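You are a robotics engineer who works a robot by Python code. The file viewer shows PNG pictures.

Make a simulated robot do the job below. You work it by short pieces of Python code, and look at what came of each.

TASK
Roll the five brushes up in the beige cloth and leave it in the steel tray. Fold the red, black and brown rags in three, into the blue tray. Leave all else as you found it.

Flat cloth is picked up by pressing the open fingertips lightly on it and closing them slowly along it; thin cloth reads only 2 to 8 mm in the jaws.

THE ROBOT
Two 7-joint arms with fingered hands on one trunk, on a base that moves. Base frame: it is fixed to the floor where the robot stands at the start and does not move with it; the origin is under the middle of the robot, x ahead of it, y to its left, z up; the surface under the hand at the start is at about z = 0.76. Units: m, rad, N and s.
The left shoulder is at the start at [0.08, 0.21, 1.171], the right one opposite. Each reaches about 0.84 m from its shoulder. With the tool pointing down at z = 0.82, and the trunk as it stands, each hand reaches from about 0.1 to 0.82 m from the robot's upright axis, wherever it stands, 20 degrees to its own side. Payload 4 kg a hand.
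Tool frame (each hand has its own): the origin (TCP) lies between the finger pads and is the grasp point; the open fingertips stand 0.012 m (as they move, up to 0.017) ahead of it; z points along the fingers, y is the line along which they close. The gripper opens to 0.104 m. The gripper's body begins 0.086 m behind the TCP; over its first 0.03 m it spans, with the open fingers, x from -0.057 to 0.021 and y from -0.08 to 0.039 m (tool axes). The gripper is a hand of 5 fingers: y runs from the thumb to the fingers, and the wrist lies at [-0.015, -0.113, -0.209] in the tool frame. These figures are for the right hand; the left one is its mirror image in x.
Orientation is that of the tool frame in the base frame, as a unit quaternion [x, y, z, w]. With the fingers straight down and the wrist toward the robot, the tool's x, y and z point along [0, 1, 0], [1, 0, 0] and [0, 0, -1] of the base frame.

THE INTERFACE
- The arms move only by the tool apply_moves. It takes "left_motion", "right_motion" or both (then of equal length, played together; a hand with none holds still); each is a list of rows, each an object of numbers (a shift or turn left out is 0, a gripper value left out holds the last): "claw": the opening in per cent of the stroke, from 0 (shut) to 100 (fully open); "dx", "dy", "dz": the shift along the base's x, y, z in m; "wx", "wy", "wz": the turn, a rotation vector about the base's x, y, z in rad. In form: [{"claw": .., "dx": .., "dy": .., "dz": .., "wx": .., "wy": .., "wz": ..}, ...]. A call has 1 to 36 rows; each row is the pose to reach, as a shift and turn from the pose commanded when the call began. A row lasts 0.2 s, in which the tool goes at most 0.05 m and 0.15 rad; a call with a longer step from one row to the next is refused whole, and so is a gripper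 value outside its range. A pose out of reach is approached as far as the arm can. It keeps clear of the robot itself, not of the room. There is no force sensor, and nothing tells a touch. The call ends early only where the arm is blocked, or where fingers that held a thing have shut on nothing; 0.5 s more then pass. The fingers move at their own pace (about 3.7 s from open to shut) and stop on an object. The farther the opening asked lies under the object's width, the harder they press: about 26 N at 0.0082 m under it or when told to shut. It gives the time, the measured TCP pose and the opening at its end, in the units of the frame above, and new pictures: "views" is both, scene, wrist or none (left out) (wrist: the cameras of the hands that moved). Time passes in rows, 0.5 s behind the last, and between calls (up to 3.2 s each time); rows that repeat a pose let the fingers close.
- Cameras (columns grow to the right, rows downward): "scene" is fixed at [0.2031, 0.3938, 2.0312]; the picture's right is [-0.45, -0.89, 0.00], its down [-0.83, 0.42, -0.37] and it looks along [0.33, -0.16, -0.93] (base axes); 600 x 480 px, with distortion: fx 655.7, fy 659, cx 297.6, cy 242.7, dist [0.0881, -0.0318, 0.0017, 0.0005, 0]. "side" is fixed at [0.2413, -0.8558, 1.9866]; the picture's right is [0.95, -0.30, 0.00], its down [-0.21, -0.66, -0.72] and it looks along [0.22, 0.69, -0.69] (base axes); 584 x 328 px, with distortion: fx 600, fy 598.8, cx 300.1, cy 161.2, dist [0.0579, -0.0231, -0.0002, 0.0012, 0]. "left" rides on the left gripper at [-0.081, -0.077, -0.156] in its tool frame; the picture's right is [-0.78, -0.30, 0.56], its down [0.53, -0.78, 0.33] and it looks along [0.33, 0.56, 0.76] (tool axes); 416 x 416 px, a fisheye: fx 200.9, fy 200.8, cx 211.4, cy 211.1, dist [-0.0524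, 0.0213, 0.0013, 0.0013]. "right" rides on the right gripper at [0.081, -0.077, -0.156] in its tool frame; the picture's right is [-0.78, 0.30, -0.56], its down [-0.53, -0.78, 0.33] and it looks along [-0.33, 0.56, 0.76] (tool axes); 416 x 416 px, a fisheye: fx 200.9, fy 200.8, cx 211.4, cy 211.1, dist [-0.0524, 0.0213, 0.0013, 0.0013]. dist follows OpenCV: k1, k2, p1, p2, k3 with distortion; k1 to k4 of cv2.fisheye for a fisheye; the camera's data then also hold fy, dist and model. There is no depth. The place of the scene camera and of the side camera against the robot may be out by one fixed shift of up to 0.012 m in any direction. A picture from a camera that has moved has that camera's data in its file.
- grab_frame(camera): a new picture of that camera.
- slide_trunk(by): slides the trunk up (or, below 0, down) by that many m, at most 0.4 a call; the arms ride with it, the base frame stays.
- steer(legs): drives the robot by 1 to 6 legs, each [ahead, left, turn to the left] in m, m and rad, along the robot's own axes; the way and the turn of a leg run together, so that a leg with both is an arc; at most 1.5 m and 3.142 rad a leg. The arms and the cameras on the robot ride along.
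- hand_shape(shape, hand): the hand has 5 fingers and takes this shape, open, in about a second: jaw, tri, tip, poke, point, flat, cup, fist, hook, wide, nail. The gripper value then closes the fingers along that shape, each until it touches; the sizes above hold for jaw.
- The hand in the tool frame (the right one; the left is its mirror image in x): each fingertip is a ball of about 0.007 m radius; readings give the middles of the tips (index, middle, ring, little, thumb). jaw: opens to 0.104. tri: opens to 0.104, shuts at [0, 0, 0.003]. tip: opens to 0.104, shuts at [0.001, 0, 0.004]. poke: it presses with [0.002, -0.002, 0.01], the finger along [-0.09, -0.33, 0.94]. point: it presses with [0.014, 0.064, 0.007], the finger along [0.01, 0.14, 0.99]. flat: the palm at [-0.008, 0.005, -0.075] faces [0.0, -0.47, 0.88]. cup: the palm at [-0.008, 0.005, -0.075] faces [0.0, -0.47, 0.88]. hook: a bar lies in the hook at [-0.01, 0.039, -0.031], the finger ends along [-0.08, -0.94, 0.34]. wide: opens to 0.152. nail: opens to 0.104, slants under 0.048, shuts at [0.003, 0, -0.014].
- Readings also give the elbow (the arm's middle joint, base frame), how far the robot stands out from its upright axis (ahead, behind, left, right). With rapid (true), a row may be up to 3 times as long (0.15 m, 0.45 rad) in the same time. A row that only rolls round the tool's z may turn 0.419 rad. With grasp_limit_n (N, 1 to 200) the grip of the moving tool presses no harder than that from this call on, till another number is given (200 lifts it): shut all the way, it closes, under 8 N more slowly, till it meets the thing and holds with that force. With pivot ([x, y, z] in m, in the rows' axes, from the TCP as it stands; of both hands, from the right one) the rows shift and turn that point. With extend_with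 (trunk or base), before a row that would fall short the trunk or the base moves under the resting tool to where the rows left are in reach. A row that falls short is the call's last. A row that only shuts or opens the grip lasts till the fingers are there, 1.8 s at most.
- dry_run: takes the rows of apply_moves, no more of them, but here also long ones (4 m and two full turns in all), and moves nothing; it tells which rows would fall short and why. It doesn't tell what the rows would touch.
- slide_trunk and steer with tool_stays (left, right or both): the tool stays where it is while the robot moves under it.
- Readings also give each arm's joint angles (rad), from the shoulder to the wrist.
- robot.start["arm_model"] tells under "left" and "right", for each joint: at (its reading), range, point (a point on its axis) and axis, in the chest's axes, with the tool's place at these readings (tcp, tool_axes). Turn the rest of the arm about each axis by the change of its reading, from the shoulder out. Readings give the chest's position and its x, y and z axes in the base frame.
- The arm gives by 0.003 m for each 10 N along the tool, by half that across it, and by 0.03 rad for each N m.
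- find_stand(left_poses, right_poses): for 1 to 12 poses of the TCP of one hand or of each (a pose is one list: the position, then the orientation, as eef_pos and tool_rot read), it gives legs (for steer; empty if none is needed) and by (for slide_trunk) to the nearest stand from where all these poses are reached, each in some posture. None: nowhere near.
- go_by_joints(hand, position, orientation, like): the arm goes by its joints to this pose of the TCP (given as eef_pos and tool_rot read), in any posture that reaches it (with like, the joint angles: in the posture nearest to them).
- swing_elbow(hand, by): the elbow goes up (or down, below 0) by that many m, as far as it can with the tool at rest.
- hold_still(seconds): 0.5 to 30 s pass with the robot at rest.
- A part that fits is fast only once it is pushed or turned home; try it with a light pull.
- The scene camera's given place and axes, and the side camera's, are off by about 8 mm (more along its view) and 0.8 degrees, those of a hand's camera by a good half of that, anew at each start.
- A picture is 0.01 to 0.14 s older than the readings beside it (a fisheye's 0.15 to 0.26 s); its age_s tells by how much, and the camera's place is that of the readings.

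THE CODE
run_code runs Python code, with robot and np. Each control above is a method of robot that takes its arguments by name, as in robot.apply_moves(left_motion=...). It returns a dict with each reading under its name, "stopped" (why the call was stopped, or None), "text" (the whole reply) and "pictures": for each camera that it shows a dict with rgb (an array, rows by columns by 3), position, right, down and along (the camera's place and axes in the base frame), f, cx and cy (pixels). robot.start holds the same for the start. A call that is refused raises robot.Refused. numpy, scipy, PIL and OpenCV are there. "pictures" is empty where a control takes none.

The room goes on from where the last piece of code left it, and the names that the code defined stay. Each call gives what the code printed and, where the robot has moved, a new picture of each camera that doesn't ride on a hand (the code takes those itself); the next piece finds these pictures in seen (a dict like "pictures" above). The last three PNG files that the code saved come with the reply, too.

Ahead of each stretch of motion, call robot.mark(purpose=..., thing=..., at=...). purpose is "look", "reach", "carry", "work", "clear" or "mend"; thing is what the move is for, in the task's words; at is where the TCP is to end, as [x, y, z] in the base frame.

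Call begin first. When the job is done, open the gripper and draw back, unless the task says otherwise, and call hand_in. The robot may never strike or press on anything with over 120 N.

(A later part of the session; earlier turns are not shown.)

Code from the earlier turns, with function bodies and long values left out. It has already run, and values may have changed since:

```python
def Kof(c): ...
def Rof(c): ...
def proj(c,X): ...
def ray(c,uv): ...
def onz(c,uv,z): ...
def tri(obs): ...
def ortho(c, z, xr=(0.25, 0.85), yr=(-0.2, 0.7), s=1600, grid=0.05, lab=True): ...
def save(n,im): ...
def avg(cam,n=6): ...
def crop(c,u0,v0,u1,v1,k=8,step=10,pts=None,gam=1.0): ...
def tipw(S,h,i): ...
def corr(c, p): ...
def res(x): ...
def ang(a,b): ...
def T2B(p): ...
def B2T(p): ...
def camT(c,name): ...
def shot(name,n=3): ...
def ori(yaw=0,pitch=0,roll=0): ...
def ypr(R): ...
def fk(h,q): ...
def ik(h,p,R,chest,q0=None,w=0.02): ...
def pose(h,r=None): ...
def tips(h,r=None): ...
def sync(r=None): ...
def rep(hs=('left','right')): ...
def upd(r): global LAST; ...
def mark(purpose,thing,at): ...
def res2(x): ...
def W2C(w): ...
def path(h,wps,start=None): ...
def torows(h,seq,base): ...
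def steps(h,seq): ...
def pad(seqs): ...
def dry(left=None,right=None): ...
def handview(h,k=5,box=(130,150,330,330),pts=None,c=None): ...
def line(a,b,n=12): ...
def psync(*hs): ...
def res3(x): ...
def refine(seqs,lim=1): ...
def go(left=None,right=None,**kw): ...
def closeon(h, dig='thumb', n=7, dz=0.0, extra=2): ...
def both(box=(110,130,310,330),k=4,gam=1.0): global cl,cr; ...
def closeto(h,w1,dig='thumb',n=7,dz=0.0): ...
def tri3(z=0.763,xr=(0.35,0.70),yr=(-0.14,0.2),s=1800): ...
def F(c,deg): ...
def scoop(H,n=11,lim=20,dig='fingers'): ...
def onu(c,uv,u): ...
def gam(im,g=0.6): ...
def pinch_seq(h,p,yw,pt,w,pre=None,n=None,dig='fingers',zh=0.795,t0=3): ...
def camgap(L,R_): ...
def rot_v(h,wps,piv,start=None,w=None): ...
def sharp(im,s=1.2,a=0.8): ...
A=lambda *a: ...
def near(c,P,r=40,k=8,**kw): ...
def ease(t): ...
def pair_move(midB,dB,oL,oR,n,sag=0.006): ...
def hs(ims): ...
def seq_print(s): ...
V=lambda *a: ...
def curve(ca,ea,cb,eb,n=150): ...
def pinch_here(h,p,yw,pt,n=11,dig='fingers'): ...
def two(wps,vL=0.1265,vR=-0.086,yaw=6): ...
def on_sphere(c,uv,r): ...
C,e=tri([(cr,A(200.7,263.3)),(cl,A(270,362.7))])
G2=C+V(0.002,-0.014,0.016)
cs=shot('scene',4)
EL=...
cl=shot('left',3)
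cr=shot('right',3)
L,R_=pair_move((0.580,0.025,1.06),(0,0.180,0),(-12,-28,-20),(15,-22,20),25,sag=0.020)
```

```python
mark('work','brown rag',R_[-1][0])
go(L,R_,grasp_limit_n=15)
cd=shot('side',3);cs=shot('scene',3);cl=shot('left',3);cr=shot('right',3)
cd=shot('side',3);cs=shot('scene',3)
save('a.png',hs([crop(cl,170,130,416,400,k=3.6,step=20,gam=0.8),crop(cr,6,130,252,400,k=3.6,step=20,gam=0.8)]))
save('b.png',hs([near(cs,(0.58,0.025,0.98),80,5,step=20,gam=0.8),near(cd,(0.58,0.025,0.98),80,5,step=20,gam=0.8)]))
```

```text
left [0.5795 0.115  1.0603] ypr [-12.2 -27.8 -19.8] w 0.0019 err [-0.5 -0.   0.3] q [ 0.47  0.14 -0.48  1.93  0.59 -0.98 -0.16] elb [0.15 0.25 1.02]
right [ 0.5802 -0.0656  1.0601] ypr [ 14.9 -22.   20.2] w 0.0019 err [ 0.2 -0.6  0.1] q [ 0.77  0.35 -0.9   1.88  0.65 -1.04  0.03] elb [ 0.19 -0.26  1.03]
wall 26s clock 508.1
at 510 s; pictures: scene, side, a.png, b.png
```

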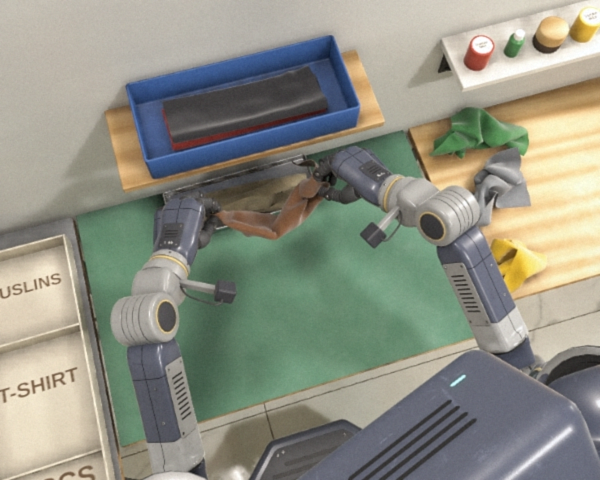

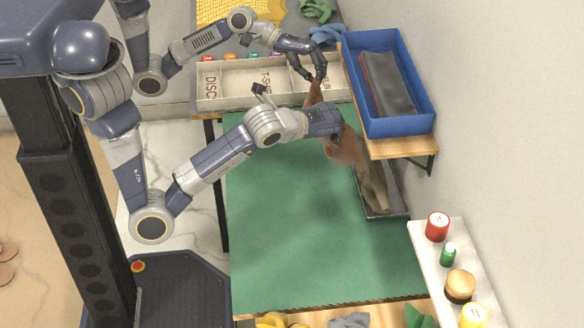

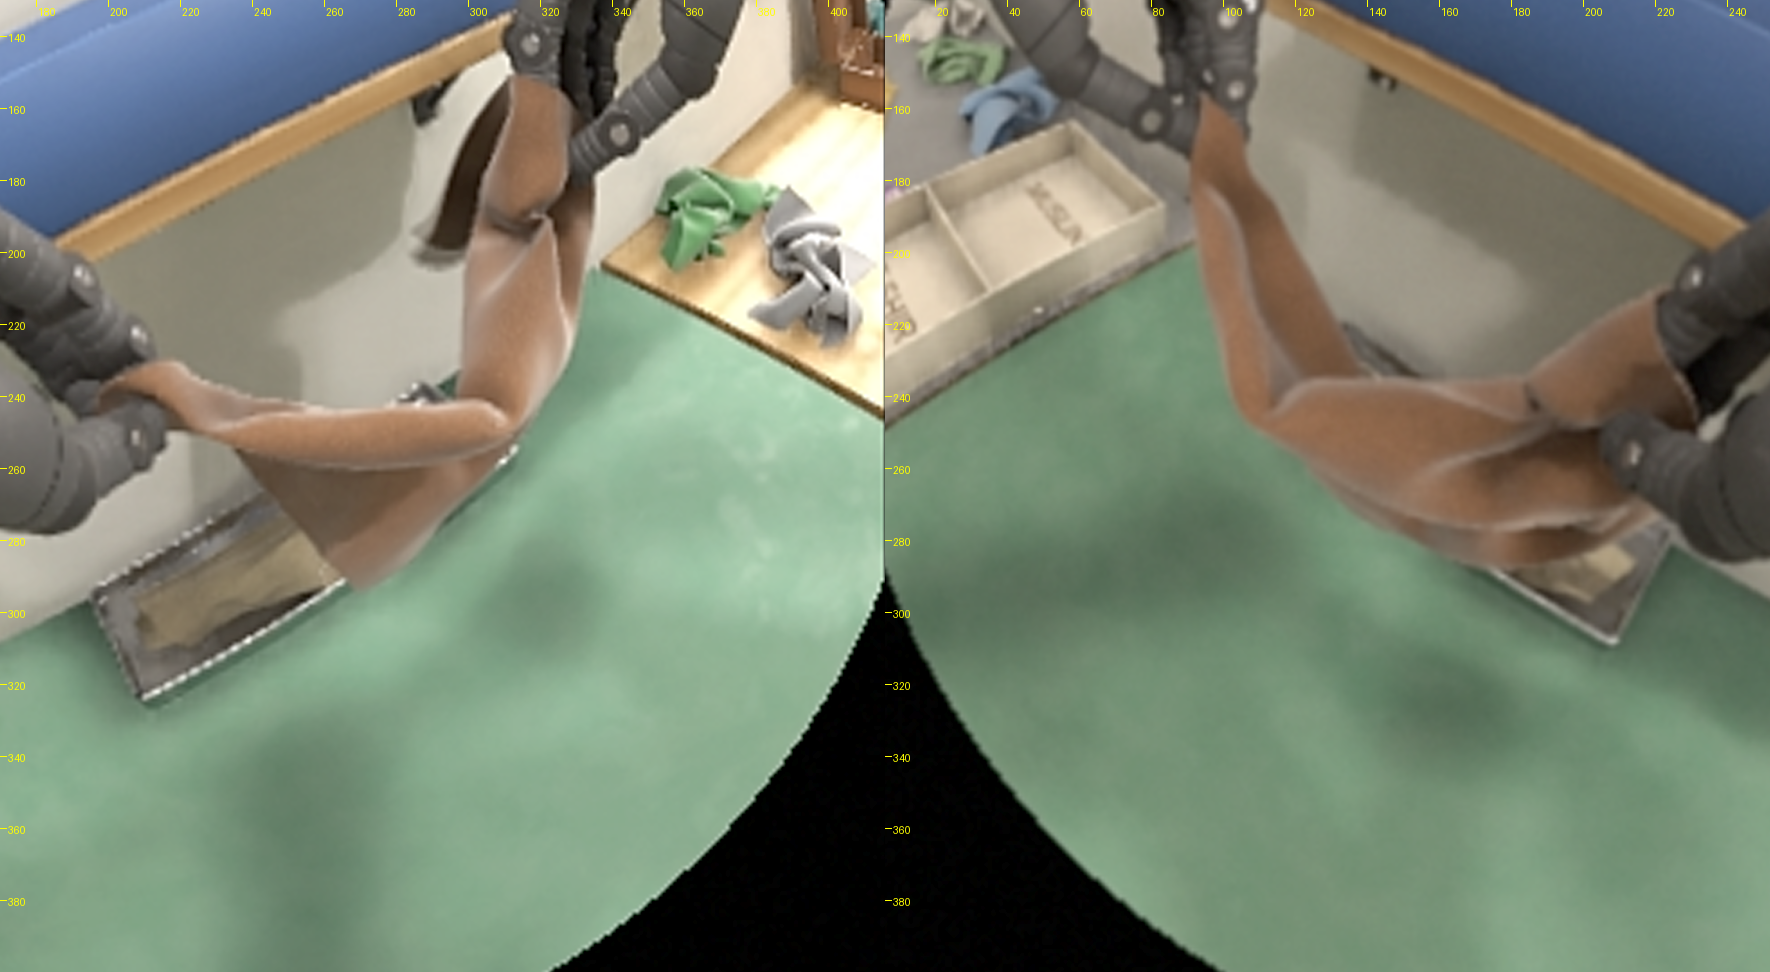

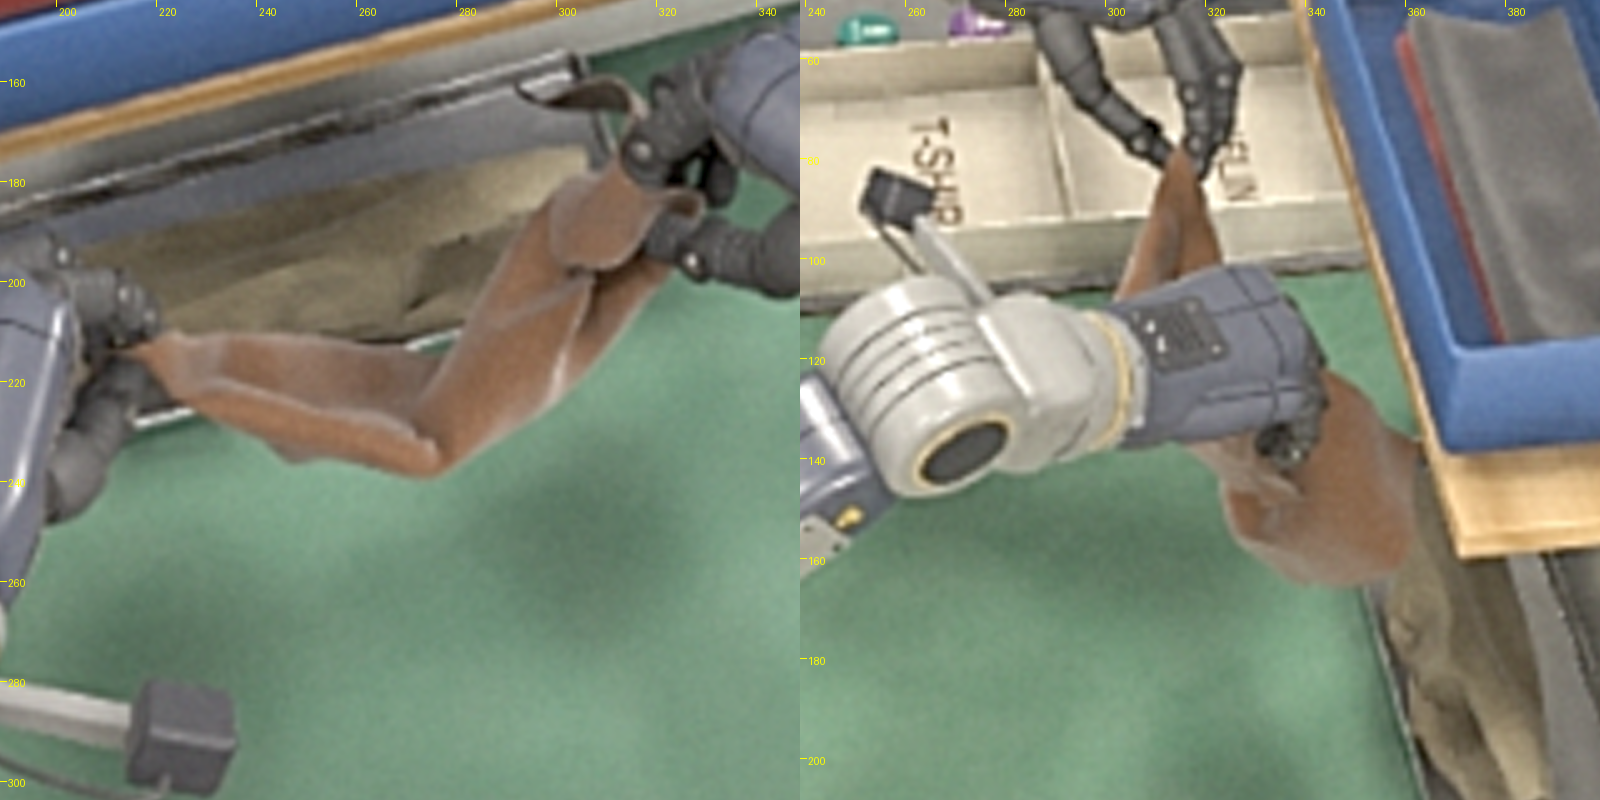

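```python
cl=shot('left',5);cr=shot('right',5);cs=shot('scene',5);cd=shot('side',5)
save('a.png',hs([crop(sharp(cl['rgb']),230,130,370,300,k=6,step=10,gam=0.75),crop(sharp(cr['rgb']),90,170,250,310,k=6.5,step=10,gam=0.75)]))
save('b.png',hs([crop(sharp(cs['rgb']),230,145,345,245,k=8.5,step=10,gam=0.75),crop(sharp(cd['rgb']),295,100,375,180,k=10.6,step=10,gam=0.75)]))
print('LL',tri([(cl,A(270,293.5)),(cs,A(247,236))]))
print('tip',tri([(cl,A(287,202)),(cs,A(292,161))]))
print('bend',tri([(cl,A(311,250)),(cs,A(275,238)),(cr,A(111,248))]))
```

```text
LL (array([0.6086, 0.0609, 0.8811]), [0.0015, 0.0015])
tip (array([ 0.6851, -0.0513,  0.9793]), [0.0028, 0.0028])
bend (array([0.5351, 0.025 , 1.0215]), [0.0013, 0.0008, 0.0018])
at 510 s; pictures: a.png, b.png
```

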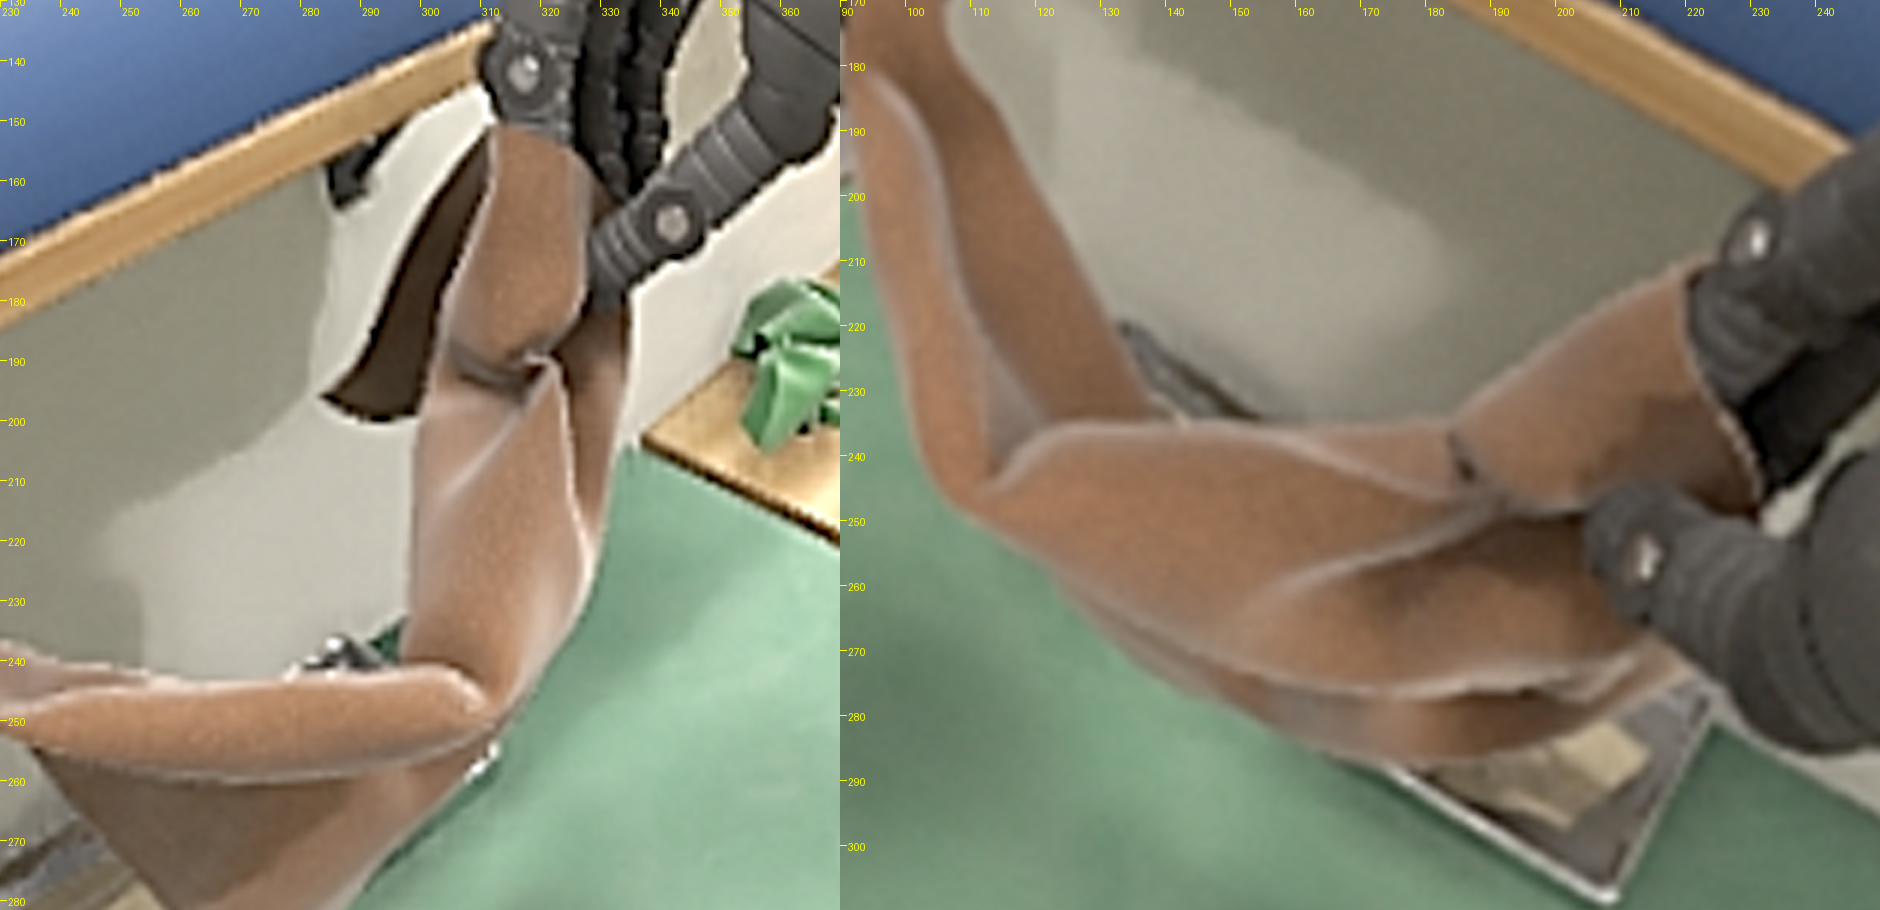

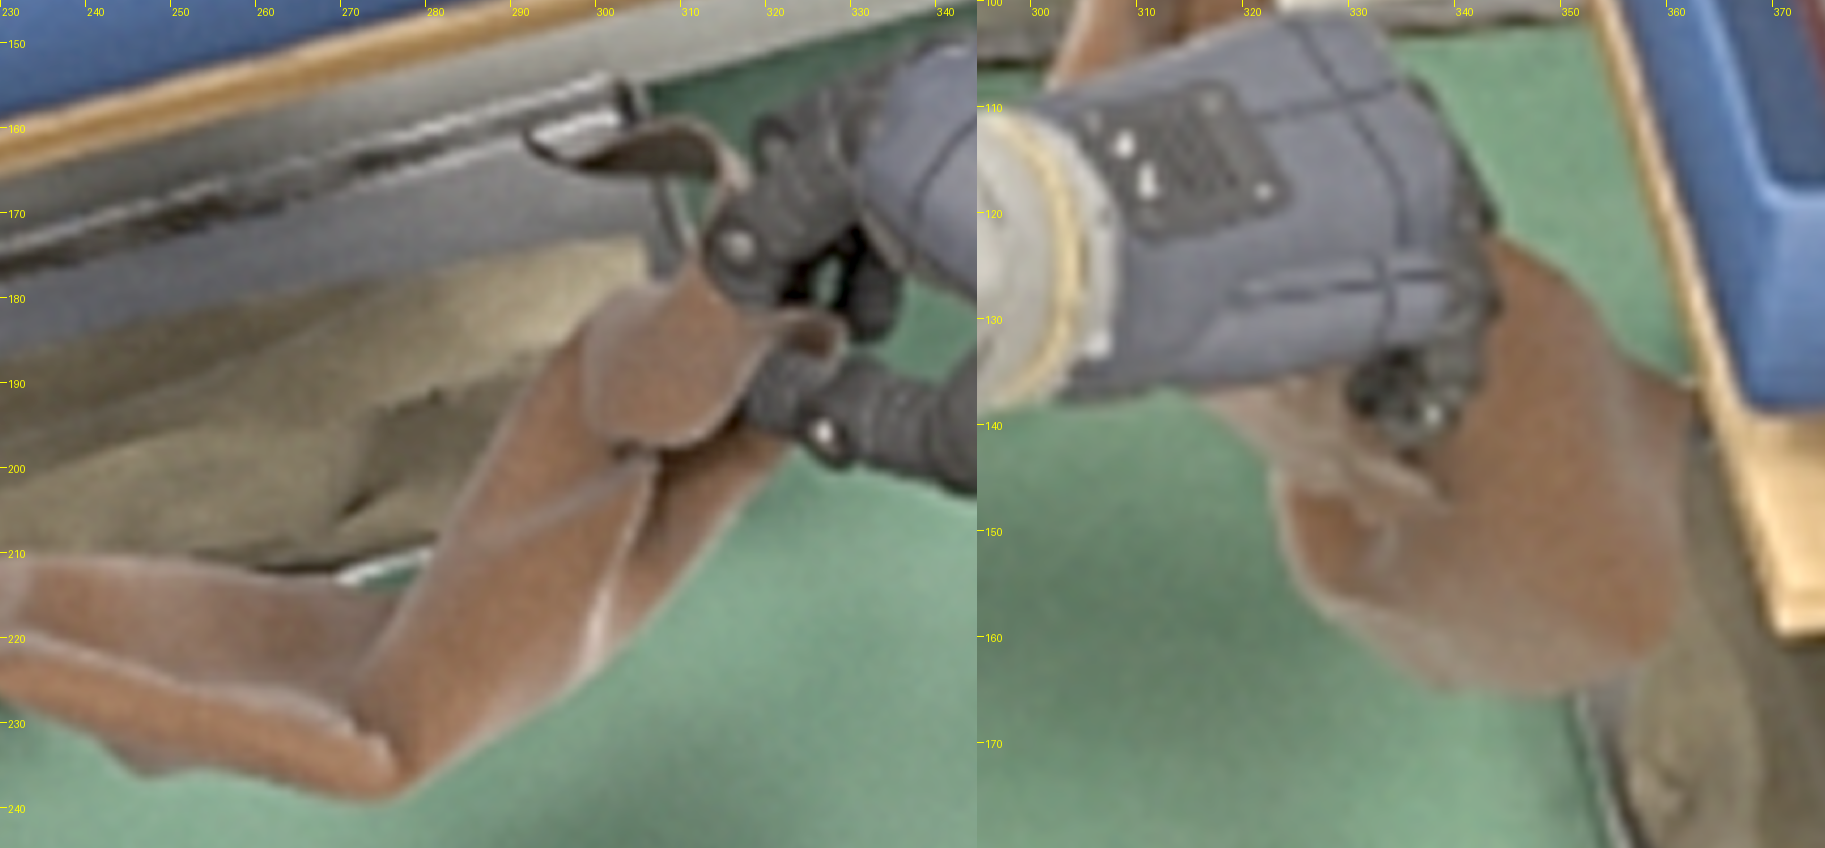

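```python
L=path('left',[(6,(0.562,0.123,0.965),(-12,-22,-16),None),(9,(0.540,0.124,0.920),None,None),(13,(0.485,0.125,0.865),(-11,-13,-10),None)])
R_=path('right',[(6,(0.560,-0.073,0.965),(12,-14,12),None),(9,(0.538,-0.074,0.918),None,None),(13,(0.483,-0.075,0.862),(12,-8,6),None)])
print(camgap(L,R_))
mark('work','brown rag',(0.37,0.125,0.779))
go(L,R_)
cd=shot('side',3);cs=shot('scene',3);cl=shot('left',3);cr=shot('right',3)
save('a.png',hs([crop(cl,170,90,416,360,k=3.6,step=20,gam=0.8),crop(cr,6,90,252,360,k=3.6,step=20,gam=0.8)]))
save('b.png',hs([near(cs,(0.53,0.025,0.81),80,5,step=20,gam=0.8),near(cd,(0.53,0.025,0.81),60,6.7,step=20,gam=0.8)]))
```

```text
0.12784636243910985
left [0.4853 0.1251 0.8651] ypr [-11.2 -12.9  -9.9] w 0.0019 err [0.3 0.1 0.1] q [ 0.54 -0.3  -0.49  1.77  0.36 -0.73 -0.45] elb [0.04 0.19 1.04]
right [ 0.4828 -0.0747  0.8619] ypr [12.2 -7.9  6. ] w 0.0019 err [-0.2  0.3 -0.1] q [ 0.87 -0.32 -0.83  1.76  0.15 -0.84 -0.41] elb [ 0.05 -0.11  1.04]
wall 16s clock 513.9
at 515 s; pictures: scene, side, a.png, b.png
```

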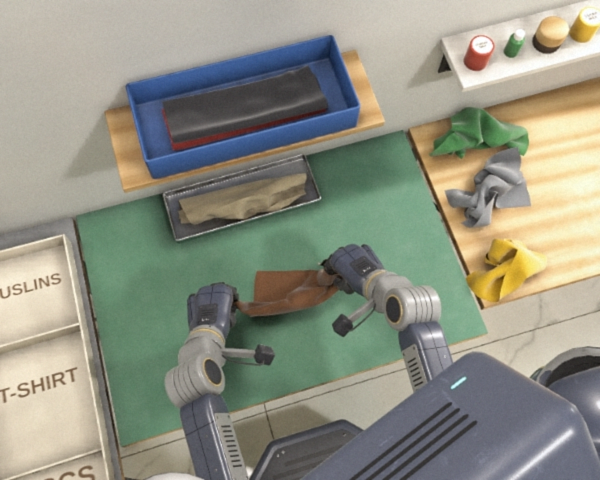

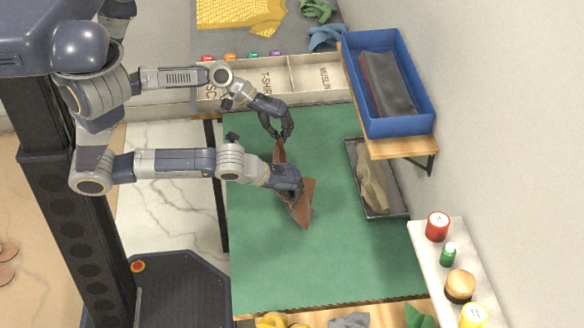

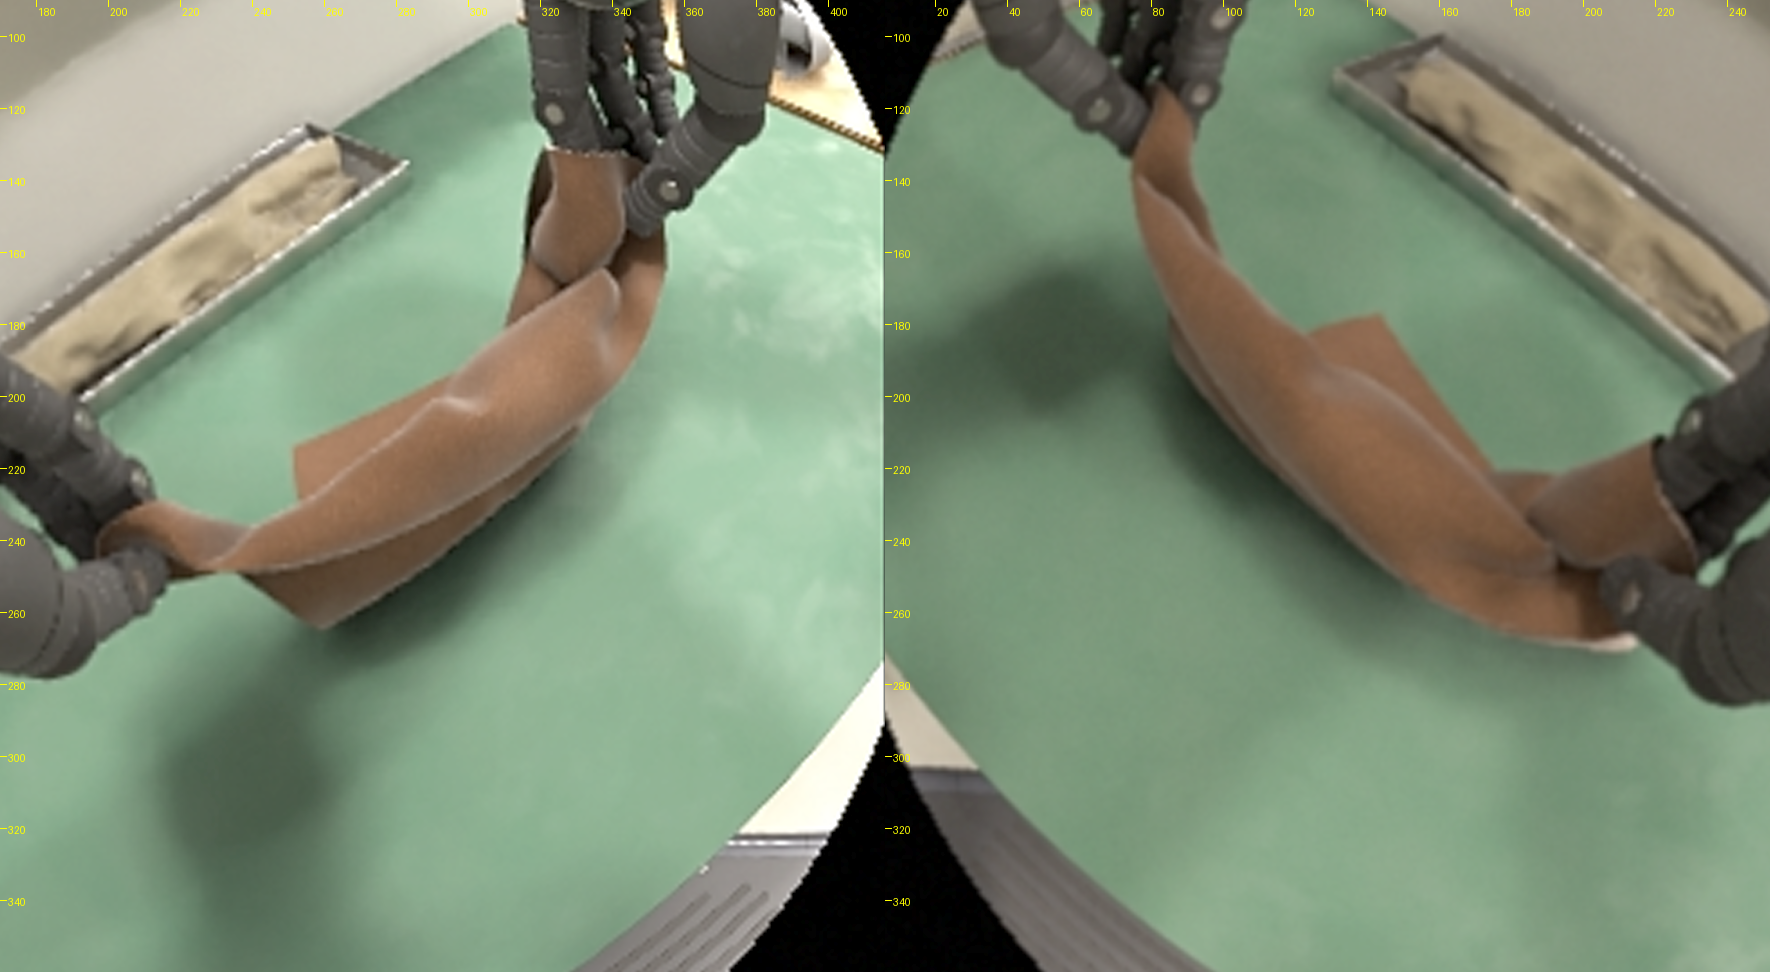

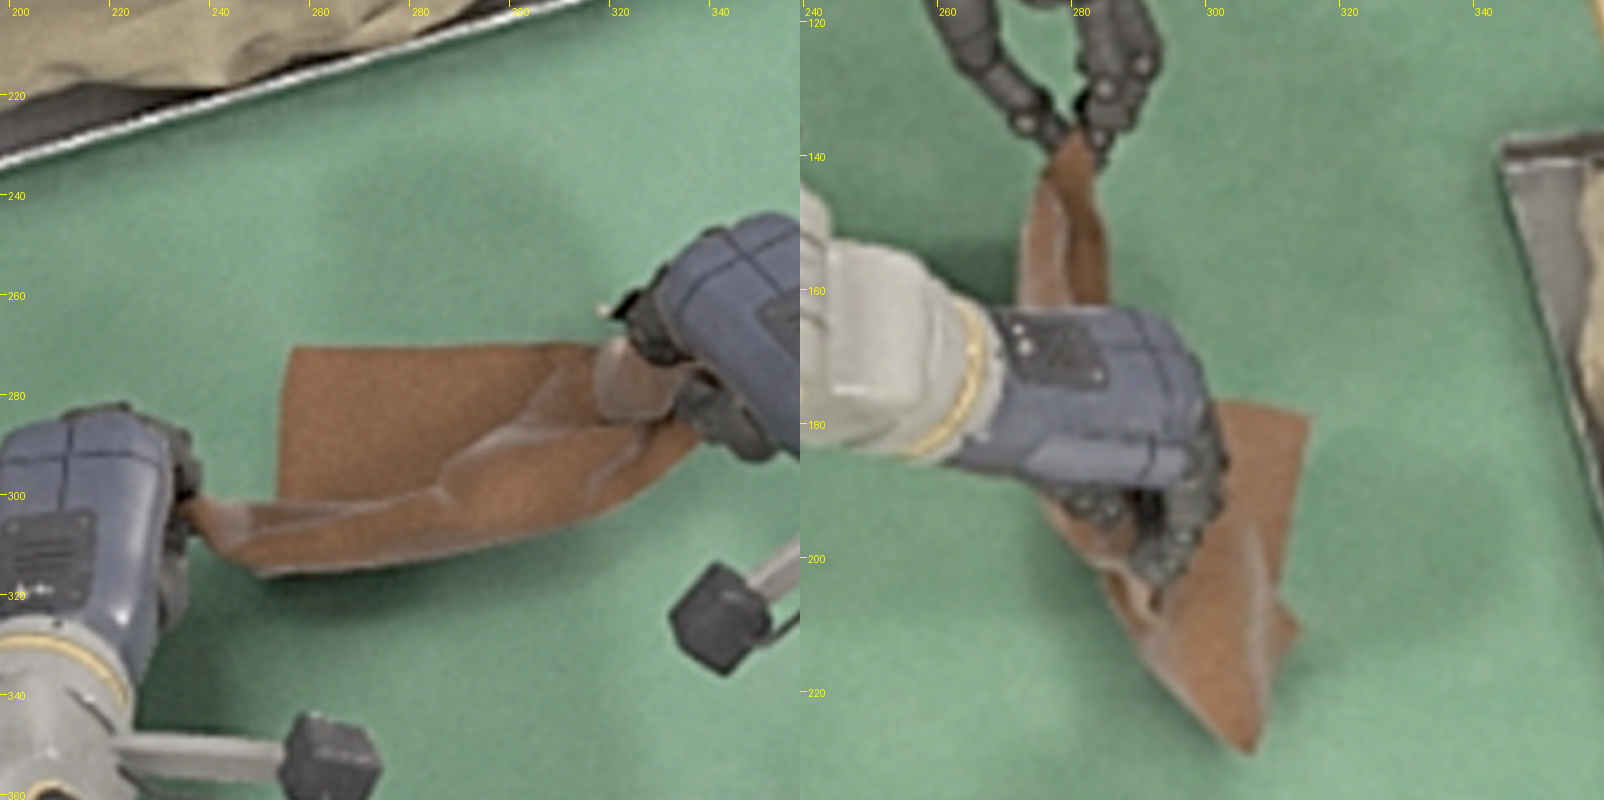

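```python
for o in [(-65,0,30),(-75,0,35),(-60,0,20)]:
    R_=path('right',[(12,(0.470,-0.076,0.875),o,None),(22,(0.37,-0.076,0.788),None,None)])
    L=path('left',[(12,(0.478,0.125,0.875),(-11,-13,-10),None),(22,(0.37,0.125,0.779),(-10,-2,0),None)])
    print(o,camgap(L,R_));dry(L,R_)
    a,b=L[-1],R_[-1]
    print('wristR',np.round(b[0]+b[1].apply([-0.015,-0.113,-0.209]),3),'camR',np.round(b[0]+b[1].apply([0.081,-0.077,-0.156]),3),'camL',np.round(a[0]+a[1].apply([-0.081,-0.077,-0.156]),3))
```

```text
(-65, 0, 30) 0.09403120224321333
{'left': array([0.021, 0.039]), 'right': array([0.019, 0.172])} 22
every row is in reach
left fingertips at the last pose, as now bent (base frame): [[0.446, 0.343, 0.775], [0.451, 0.36, 0.776], [0.452, 0.378, 0.779], [0.46, 0.391, 0.791], [0.439, 0.353, 0.778]]
right fingertips at the last pose, as now bent (base frame): [[0.414, 0.149, 0.788], [0.398, 0.147, 0.78], [0.381, 0.147, 0.774], [0.364, 0.141, 0.778], [0.405, 0.157, 0.788]]
wristR [ 0.216 -0.023  0.961] camR [ 0.33  -0.01   0.964] camL [0.275 0.06  0.932]
(-75, 0, 35) 0.09062921073140662
{'left': array([0.021, 0.039]), 'right': array([0.019, 0.195])} 22
every row is in reach
left fingertips at the last pose, as now bent (base frame): [[0.446, 0.343, 0.775], [0.451, 0.36, 0.776], [0.452, 0.378, 0.779], [0.46, 0.391, 0.791], [0.439, 0.353, 0.778]]
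right fingertips at the last pose, as now bent (base frame): [[0.412, 0.147, 0.789], [0.397, 0.148, 0.779], [0.381, 0.151, 0.772], [0.363, 0.148, 0.774], [0.405, 0.157, 0.788]]
wristR [ 0.213 -0.001  0.951] camR [ 0.328 -0.008  0.962] camL [0.275 0.06  0.932]
(-60, 0, 20) 0.1002413645536652
{'left': array([0.021, 0.039]), 'right': array([0.019, 0.158])} 22
every row is in reach
left fingertips at the last pose, as now bent (base frame): [[0.446, 0.343, 0.775], [0.451, 0.36, 0.776], [0.452, 0.378, 0.779], [0.46, 0.391, 0.791], [0.439, 0.353, 0.778]]
right fingertips at the last pose, as now bent (base frame): [[0.414, 0.15, 0.787], [0.397, 0.146, 0.782], [0.38, 0.144, 0.779], [0.364, 0.137, 0.785], [0.404, 0.157, 0.788]]
wristR [ 0.239 -0.021  0.979] camR [0.351 0.002 0.962] camL [0.275 0.06  0.932]
at 515 s; pictures: scene, side
```

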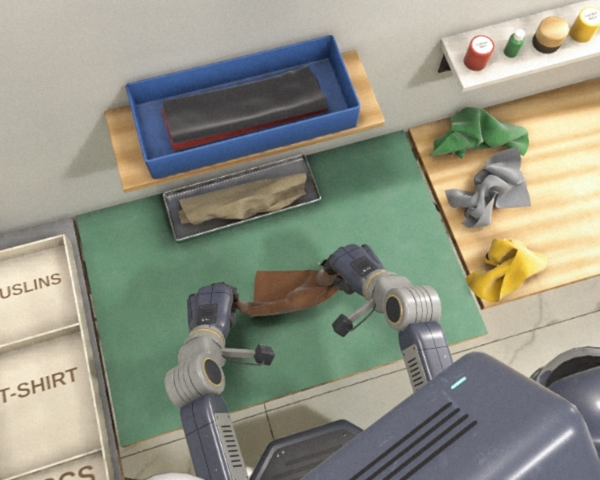

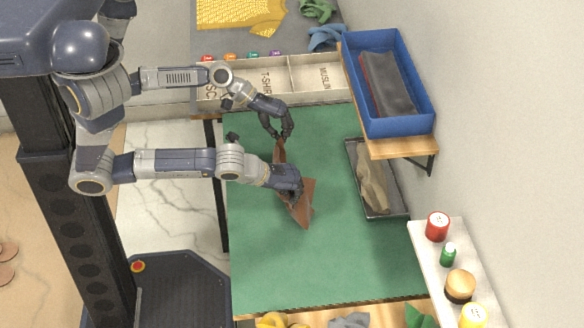

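```python
R_=path('right',[(14,(0.468,-0.076,0.872),(-65,0,22),None)])
L=path('left',[(14,(0.475,0.124,0.868),(-11,-12,-9),None)])
mark('work','brown rag',R_[-1][0])
go(L,R_)
cd=shot('side',3);cs=shot('scene',3);cl=shot('left',3);cr=shot('right',3)
save('a.png',hs([crop(cl,170,90,416,360,k=3.6,step=20,gam=0.8),crop(cr,40,110,286,380,k=3.6,step=20,gam=0.8)]))
save('b.png',hs([near(cs,(0.53,0.025,0.81),80,5,step=20,gam=0.8),near(cd,(0.53,0.025,0.81),60,6.7,step=20,gam=0.8)]))
```

```text
left [0.4756 0.1233 0.8683] ypr [-11.  -12.   -9.2] w 0.0022 err [ 0.6 -0.7  0.3] q [ 0.55 -0.33 -0.51  1.8   0.3  -0.74 -0.42] elb [0.03 0.18 1.04]
right [ 0.4678 -0.0753  0.8725] ypr [-64.8  -0.1  21.7] w 0.0019 err [-0.2  0.7  0.5] q [ 1.45 -1.11 -0.93  1.67 -1.59 -0.43  1.44] elb [0.09 0.08 1.2 ]
wall 17s clock 518.3
at 519 s; pictures: scene, side, a.png, b.png
```

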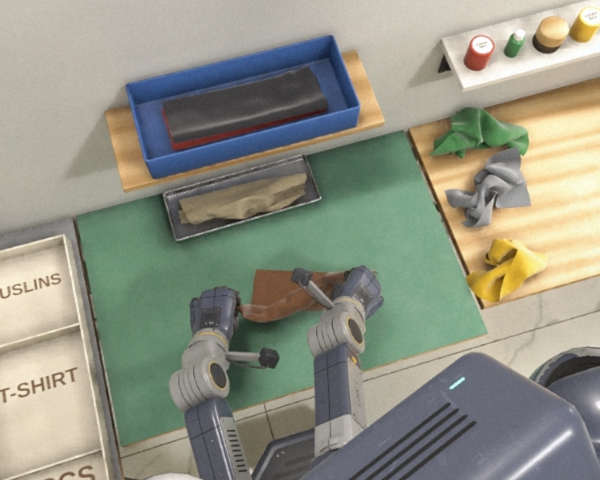

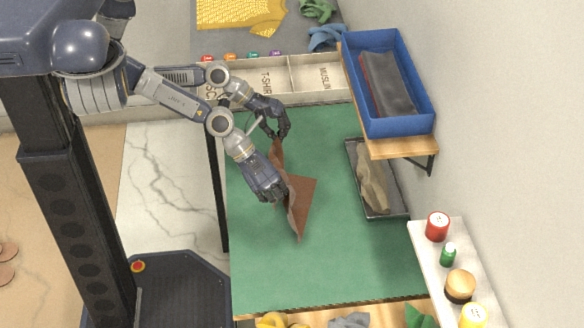

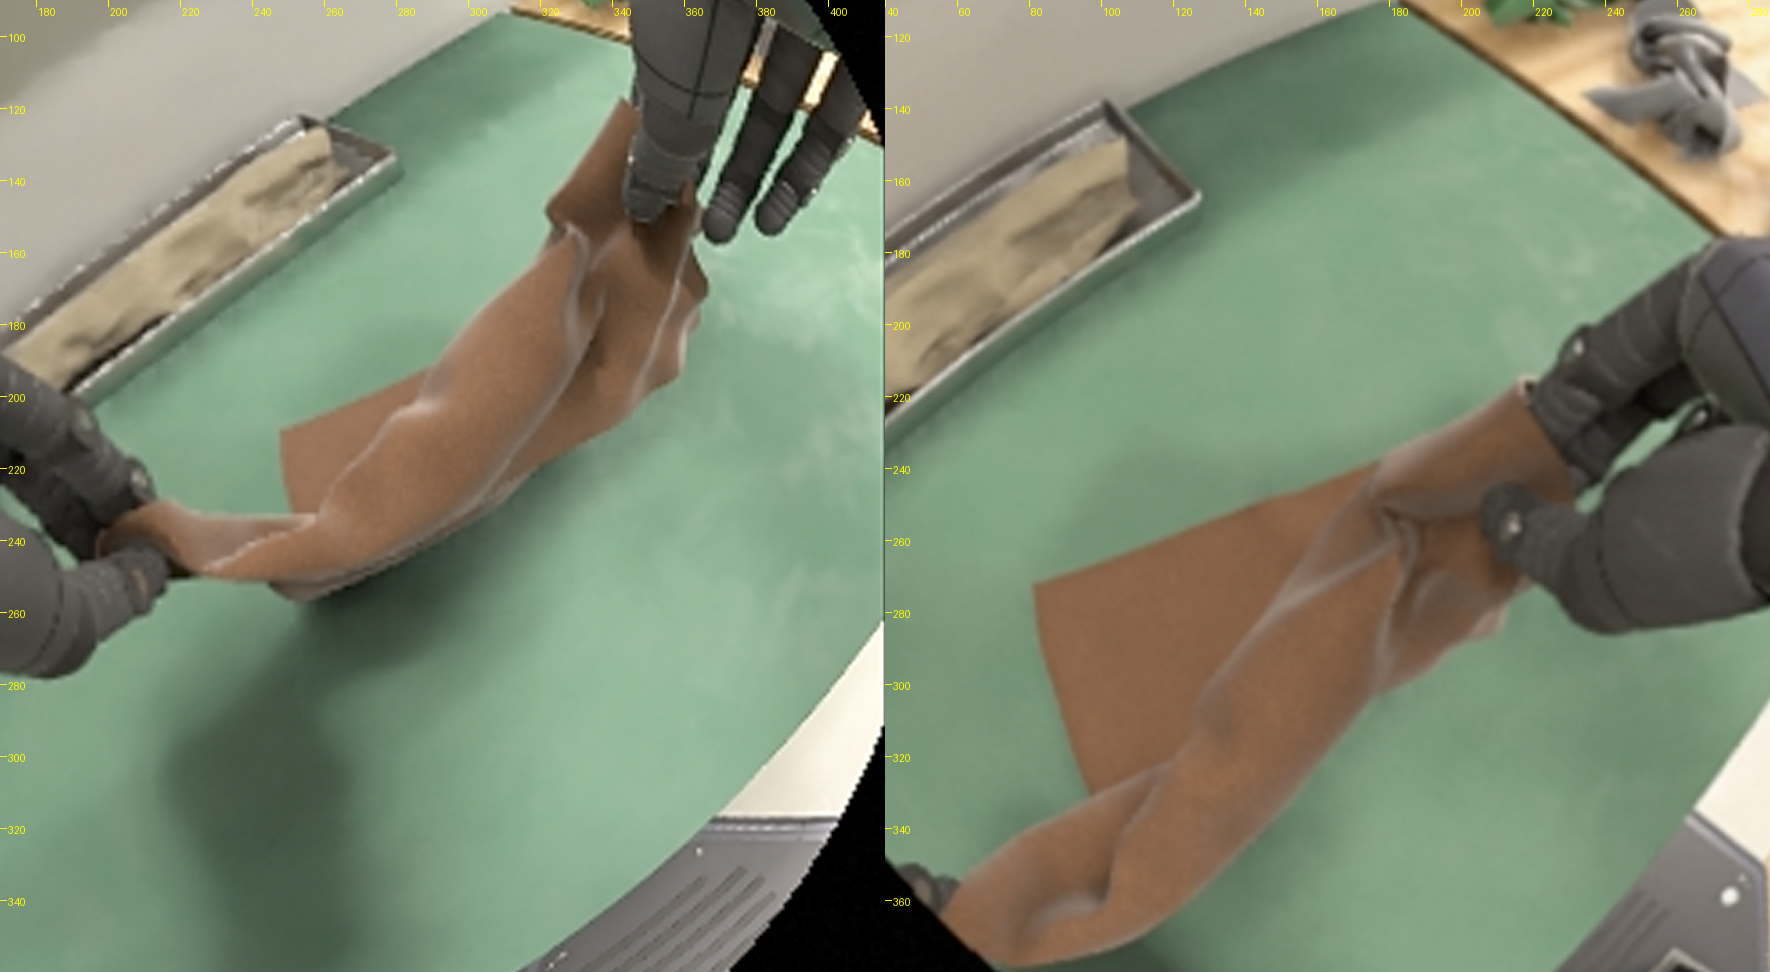

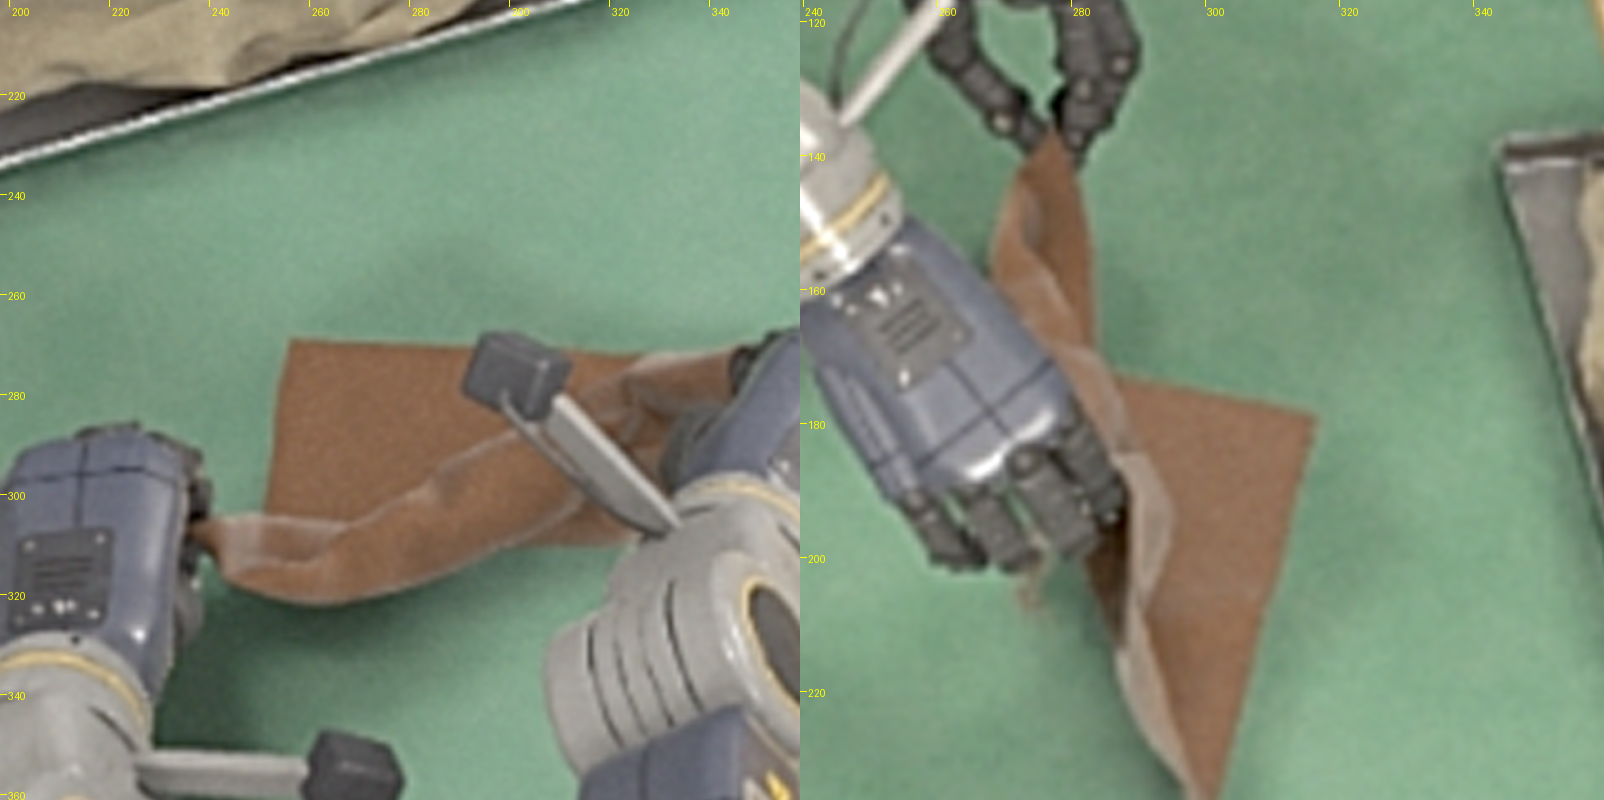

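```python
save('a.png',crop(sharp(cd['rgb']),250,160,340,255,k=10,step=10,gam=0.8))
print('LL',onz(cs,A(256.3,268.7),0.762),onz(cd,A(316.7,178.7),0.762),onz(cr,A(81,272),0.762))
print('edge',onz(cr,A(176,238),0.762),onz(cd,A(305,222),0.762),'LR',onz(cd,A(299.5,241),0.762))
print('left edge',onz(cr,A(96,330),0.762),onz(cs,A(251,303),0.762))
for uR,o in [(0.345,(-60,0,22)),(0.325,(-55,0,22))]:
    R_=path('right',[(5,(0.41,-0.080,0.825),None,None),(11,(uR,-0.086,0.787),o,None)])
    L=path('left',[(5,(0.42,0.120,0.822),(-11,-7,-5),None),(11,(0.352,0.116,0.779),(-10,-2,0),None)])
    print(camgap(L,R_));dry(L,R_)
```

```text
LL [[0.5841 0.0565 0.762 ]] [[0.5827 0.0577 0.762 ]] [[0.5828 0.056  0.762 ]]
edge [[ 0.5306 -0.0948  0.762 ]] [[ 0.5295 -0.0948  0.762 ]] LR [[ 0.5074 -0.1552  0.762 ]]
left edge [[0.5028 0.0915 0.762 ]] [[0.5171 0.0858 0.762 ]]
0.09372995852057997
{'left': array([0.019, 0.029]), 'right': array([0.02 , 0.021])} 11
every row is in reach
left fingertips at the last pose, as now bent (base frame): [[0.427, 0.337, 0.775], [0.432, 0.354, 0.776], [0.433, 0.372, 0.779], [0.44, 0.385, 0.791], [0.419, 0.347, 0.778]]
right fingertips at the last pose, as now bent (base frame): [[0.386, 0.143, 0.785], [0.371, 0.142, 0.78], [0.354, 0.139, 0.777], [0.338, 0.132, 0.783], [0.377, 0.152, 0.786]]
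0.0799436943582378
{'left': array([0.019, 0.029]), 'right': array([0.02 , 0.042])} 11
every row is in reach
left fingertips at the last pose, as now bent (base frame): [[0.427, 0.337, 0.775], [0.432, 0.354, 0.776], [0.433, 0.372, 0.779], [0.44, 0.385, 0.791], [0.419, 0.347, 0.778]]
right fingertips at the last pose, as now bent (base frame): [[0.367, 0.147, 0.785], [0.352, 0.145, 0.78], [0.335, 0.14, 0.777], [0.32, 0.132, 0.783], [0.357, 0.156, 0.786]]
at 519 s; pictures: scene, side, a.png
```

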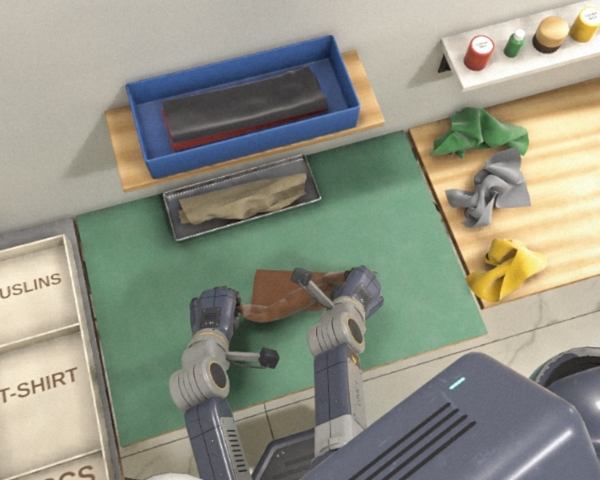

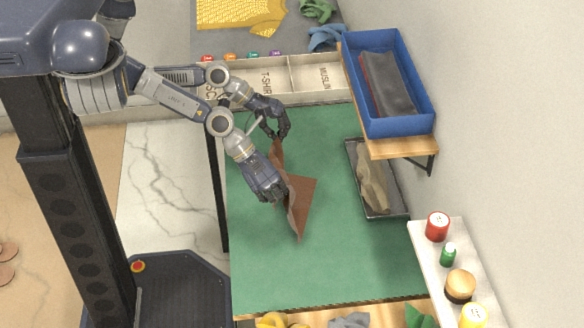

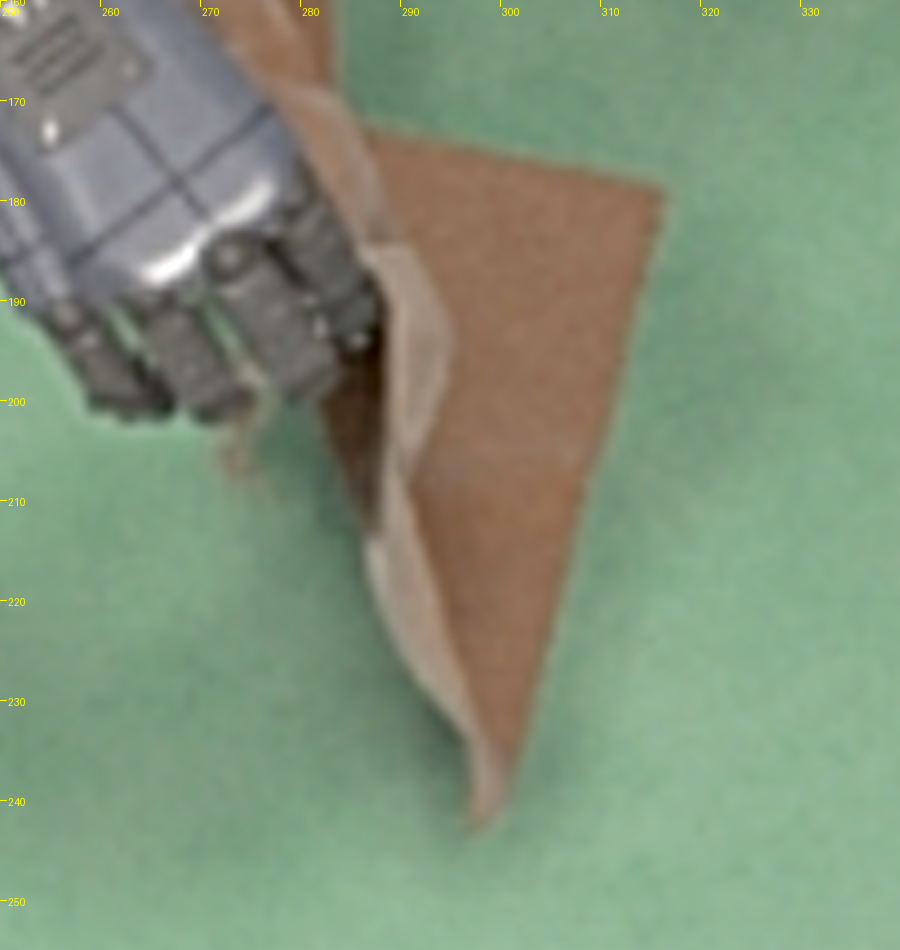

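```python
R_=path('right',[(5,(0.41,-0.080,0.825),None,None),(11,(0.345,-0.086,0.787),(-60,0,22),None)])
L=path('left',[(5,(0.42,0.120,0.822),(-11,-7,-5),None),(11,(0.352,0.116,0.779),(-10,-2,0),None)])
mark('work','brown rag',L[-1][0])
go(L,R_)
cd=shot('side',3);cs=shot('scene',3);cl=shot('left',3);cr=shot('right',3)
save('a.png',hs([crop(cl,170,50,416,320,k=3.6,step=20,gam=0.8),crop(cr,20,110,266,380,k=3.6,step=20,gam=0.8)]))
save('b.png',hs([near(cs,(0.45,0.0,0.77),90,4.6,step=20,gam=0.8),near(cd,(0.45,0.0,0.77),60,6.9,step=20,gam=0.8)]))
```

```text
left [0.3528 0.1159 0.7793] ypr [-9.9 -2.1 -0.4] w 0.0022 err [ 0.8 -0.1  0.3] q [ 0.46 -0.65 -0.44  1.73 -0.08 -0.47 -0.3 ] elb [-0.04  0.15  1.09]
right [ 0.3449 -0.0866  0.7876] ypr [-60.1  -0.1  22. ] w 0.0019 err [-0.1 -0.6  0.6] q [ 0.34 -0.64 -0.66  1.62 -1.25 -0.86  2.05] elb [-0.05 -0.13  1.09]
wall 20s clock 523.5
at 524 s; pictures: scene, side, a.png, b.png
```

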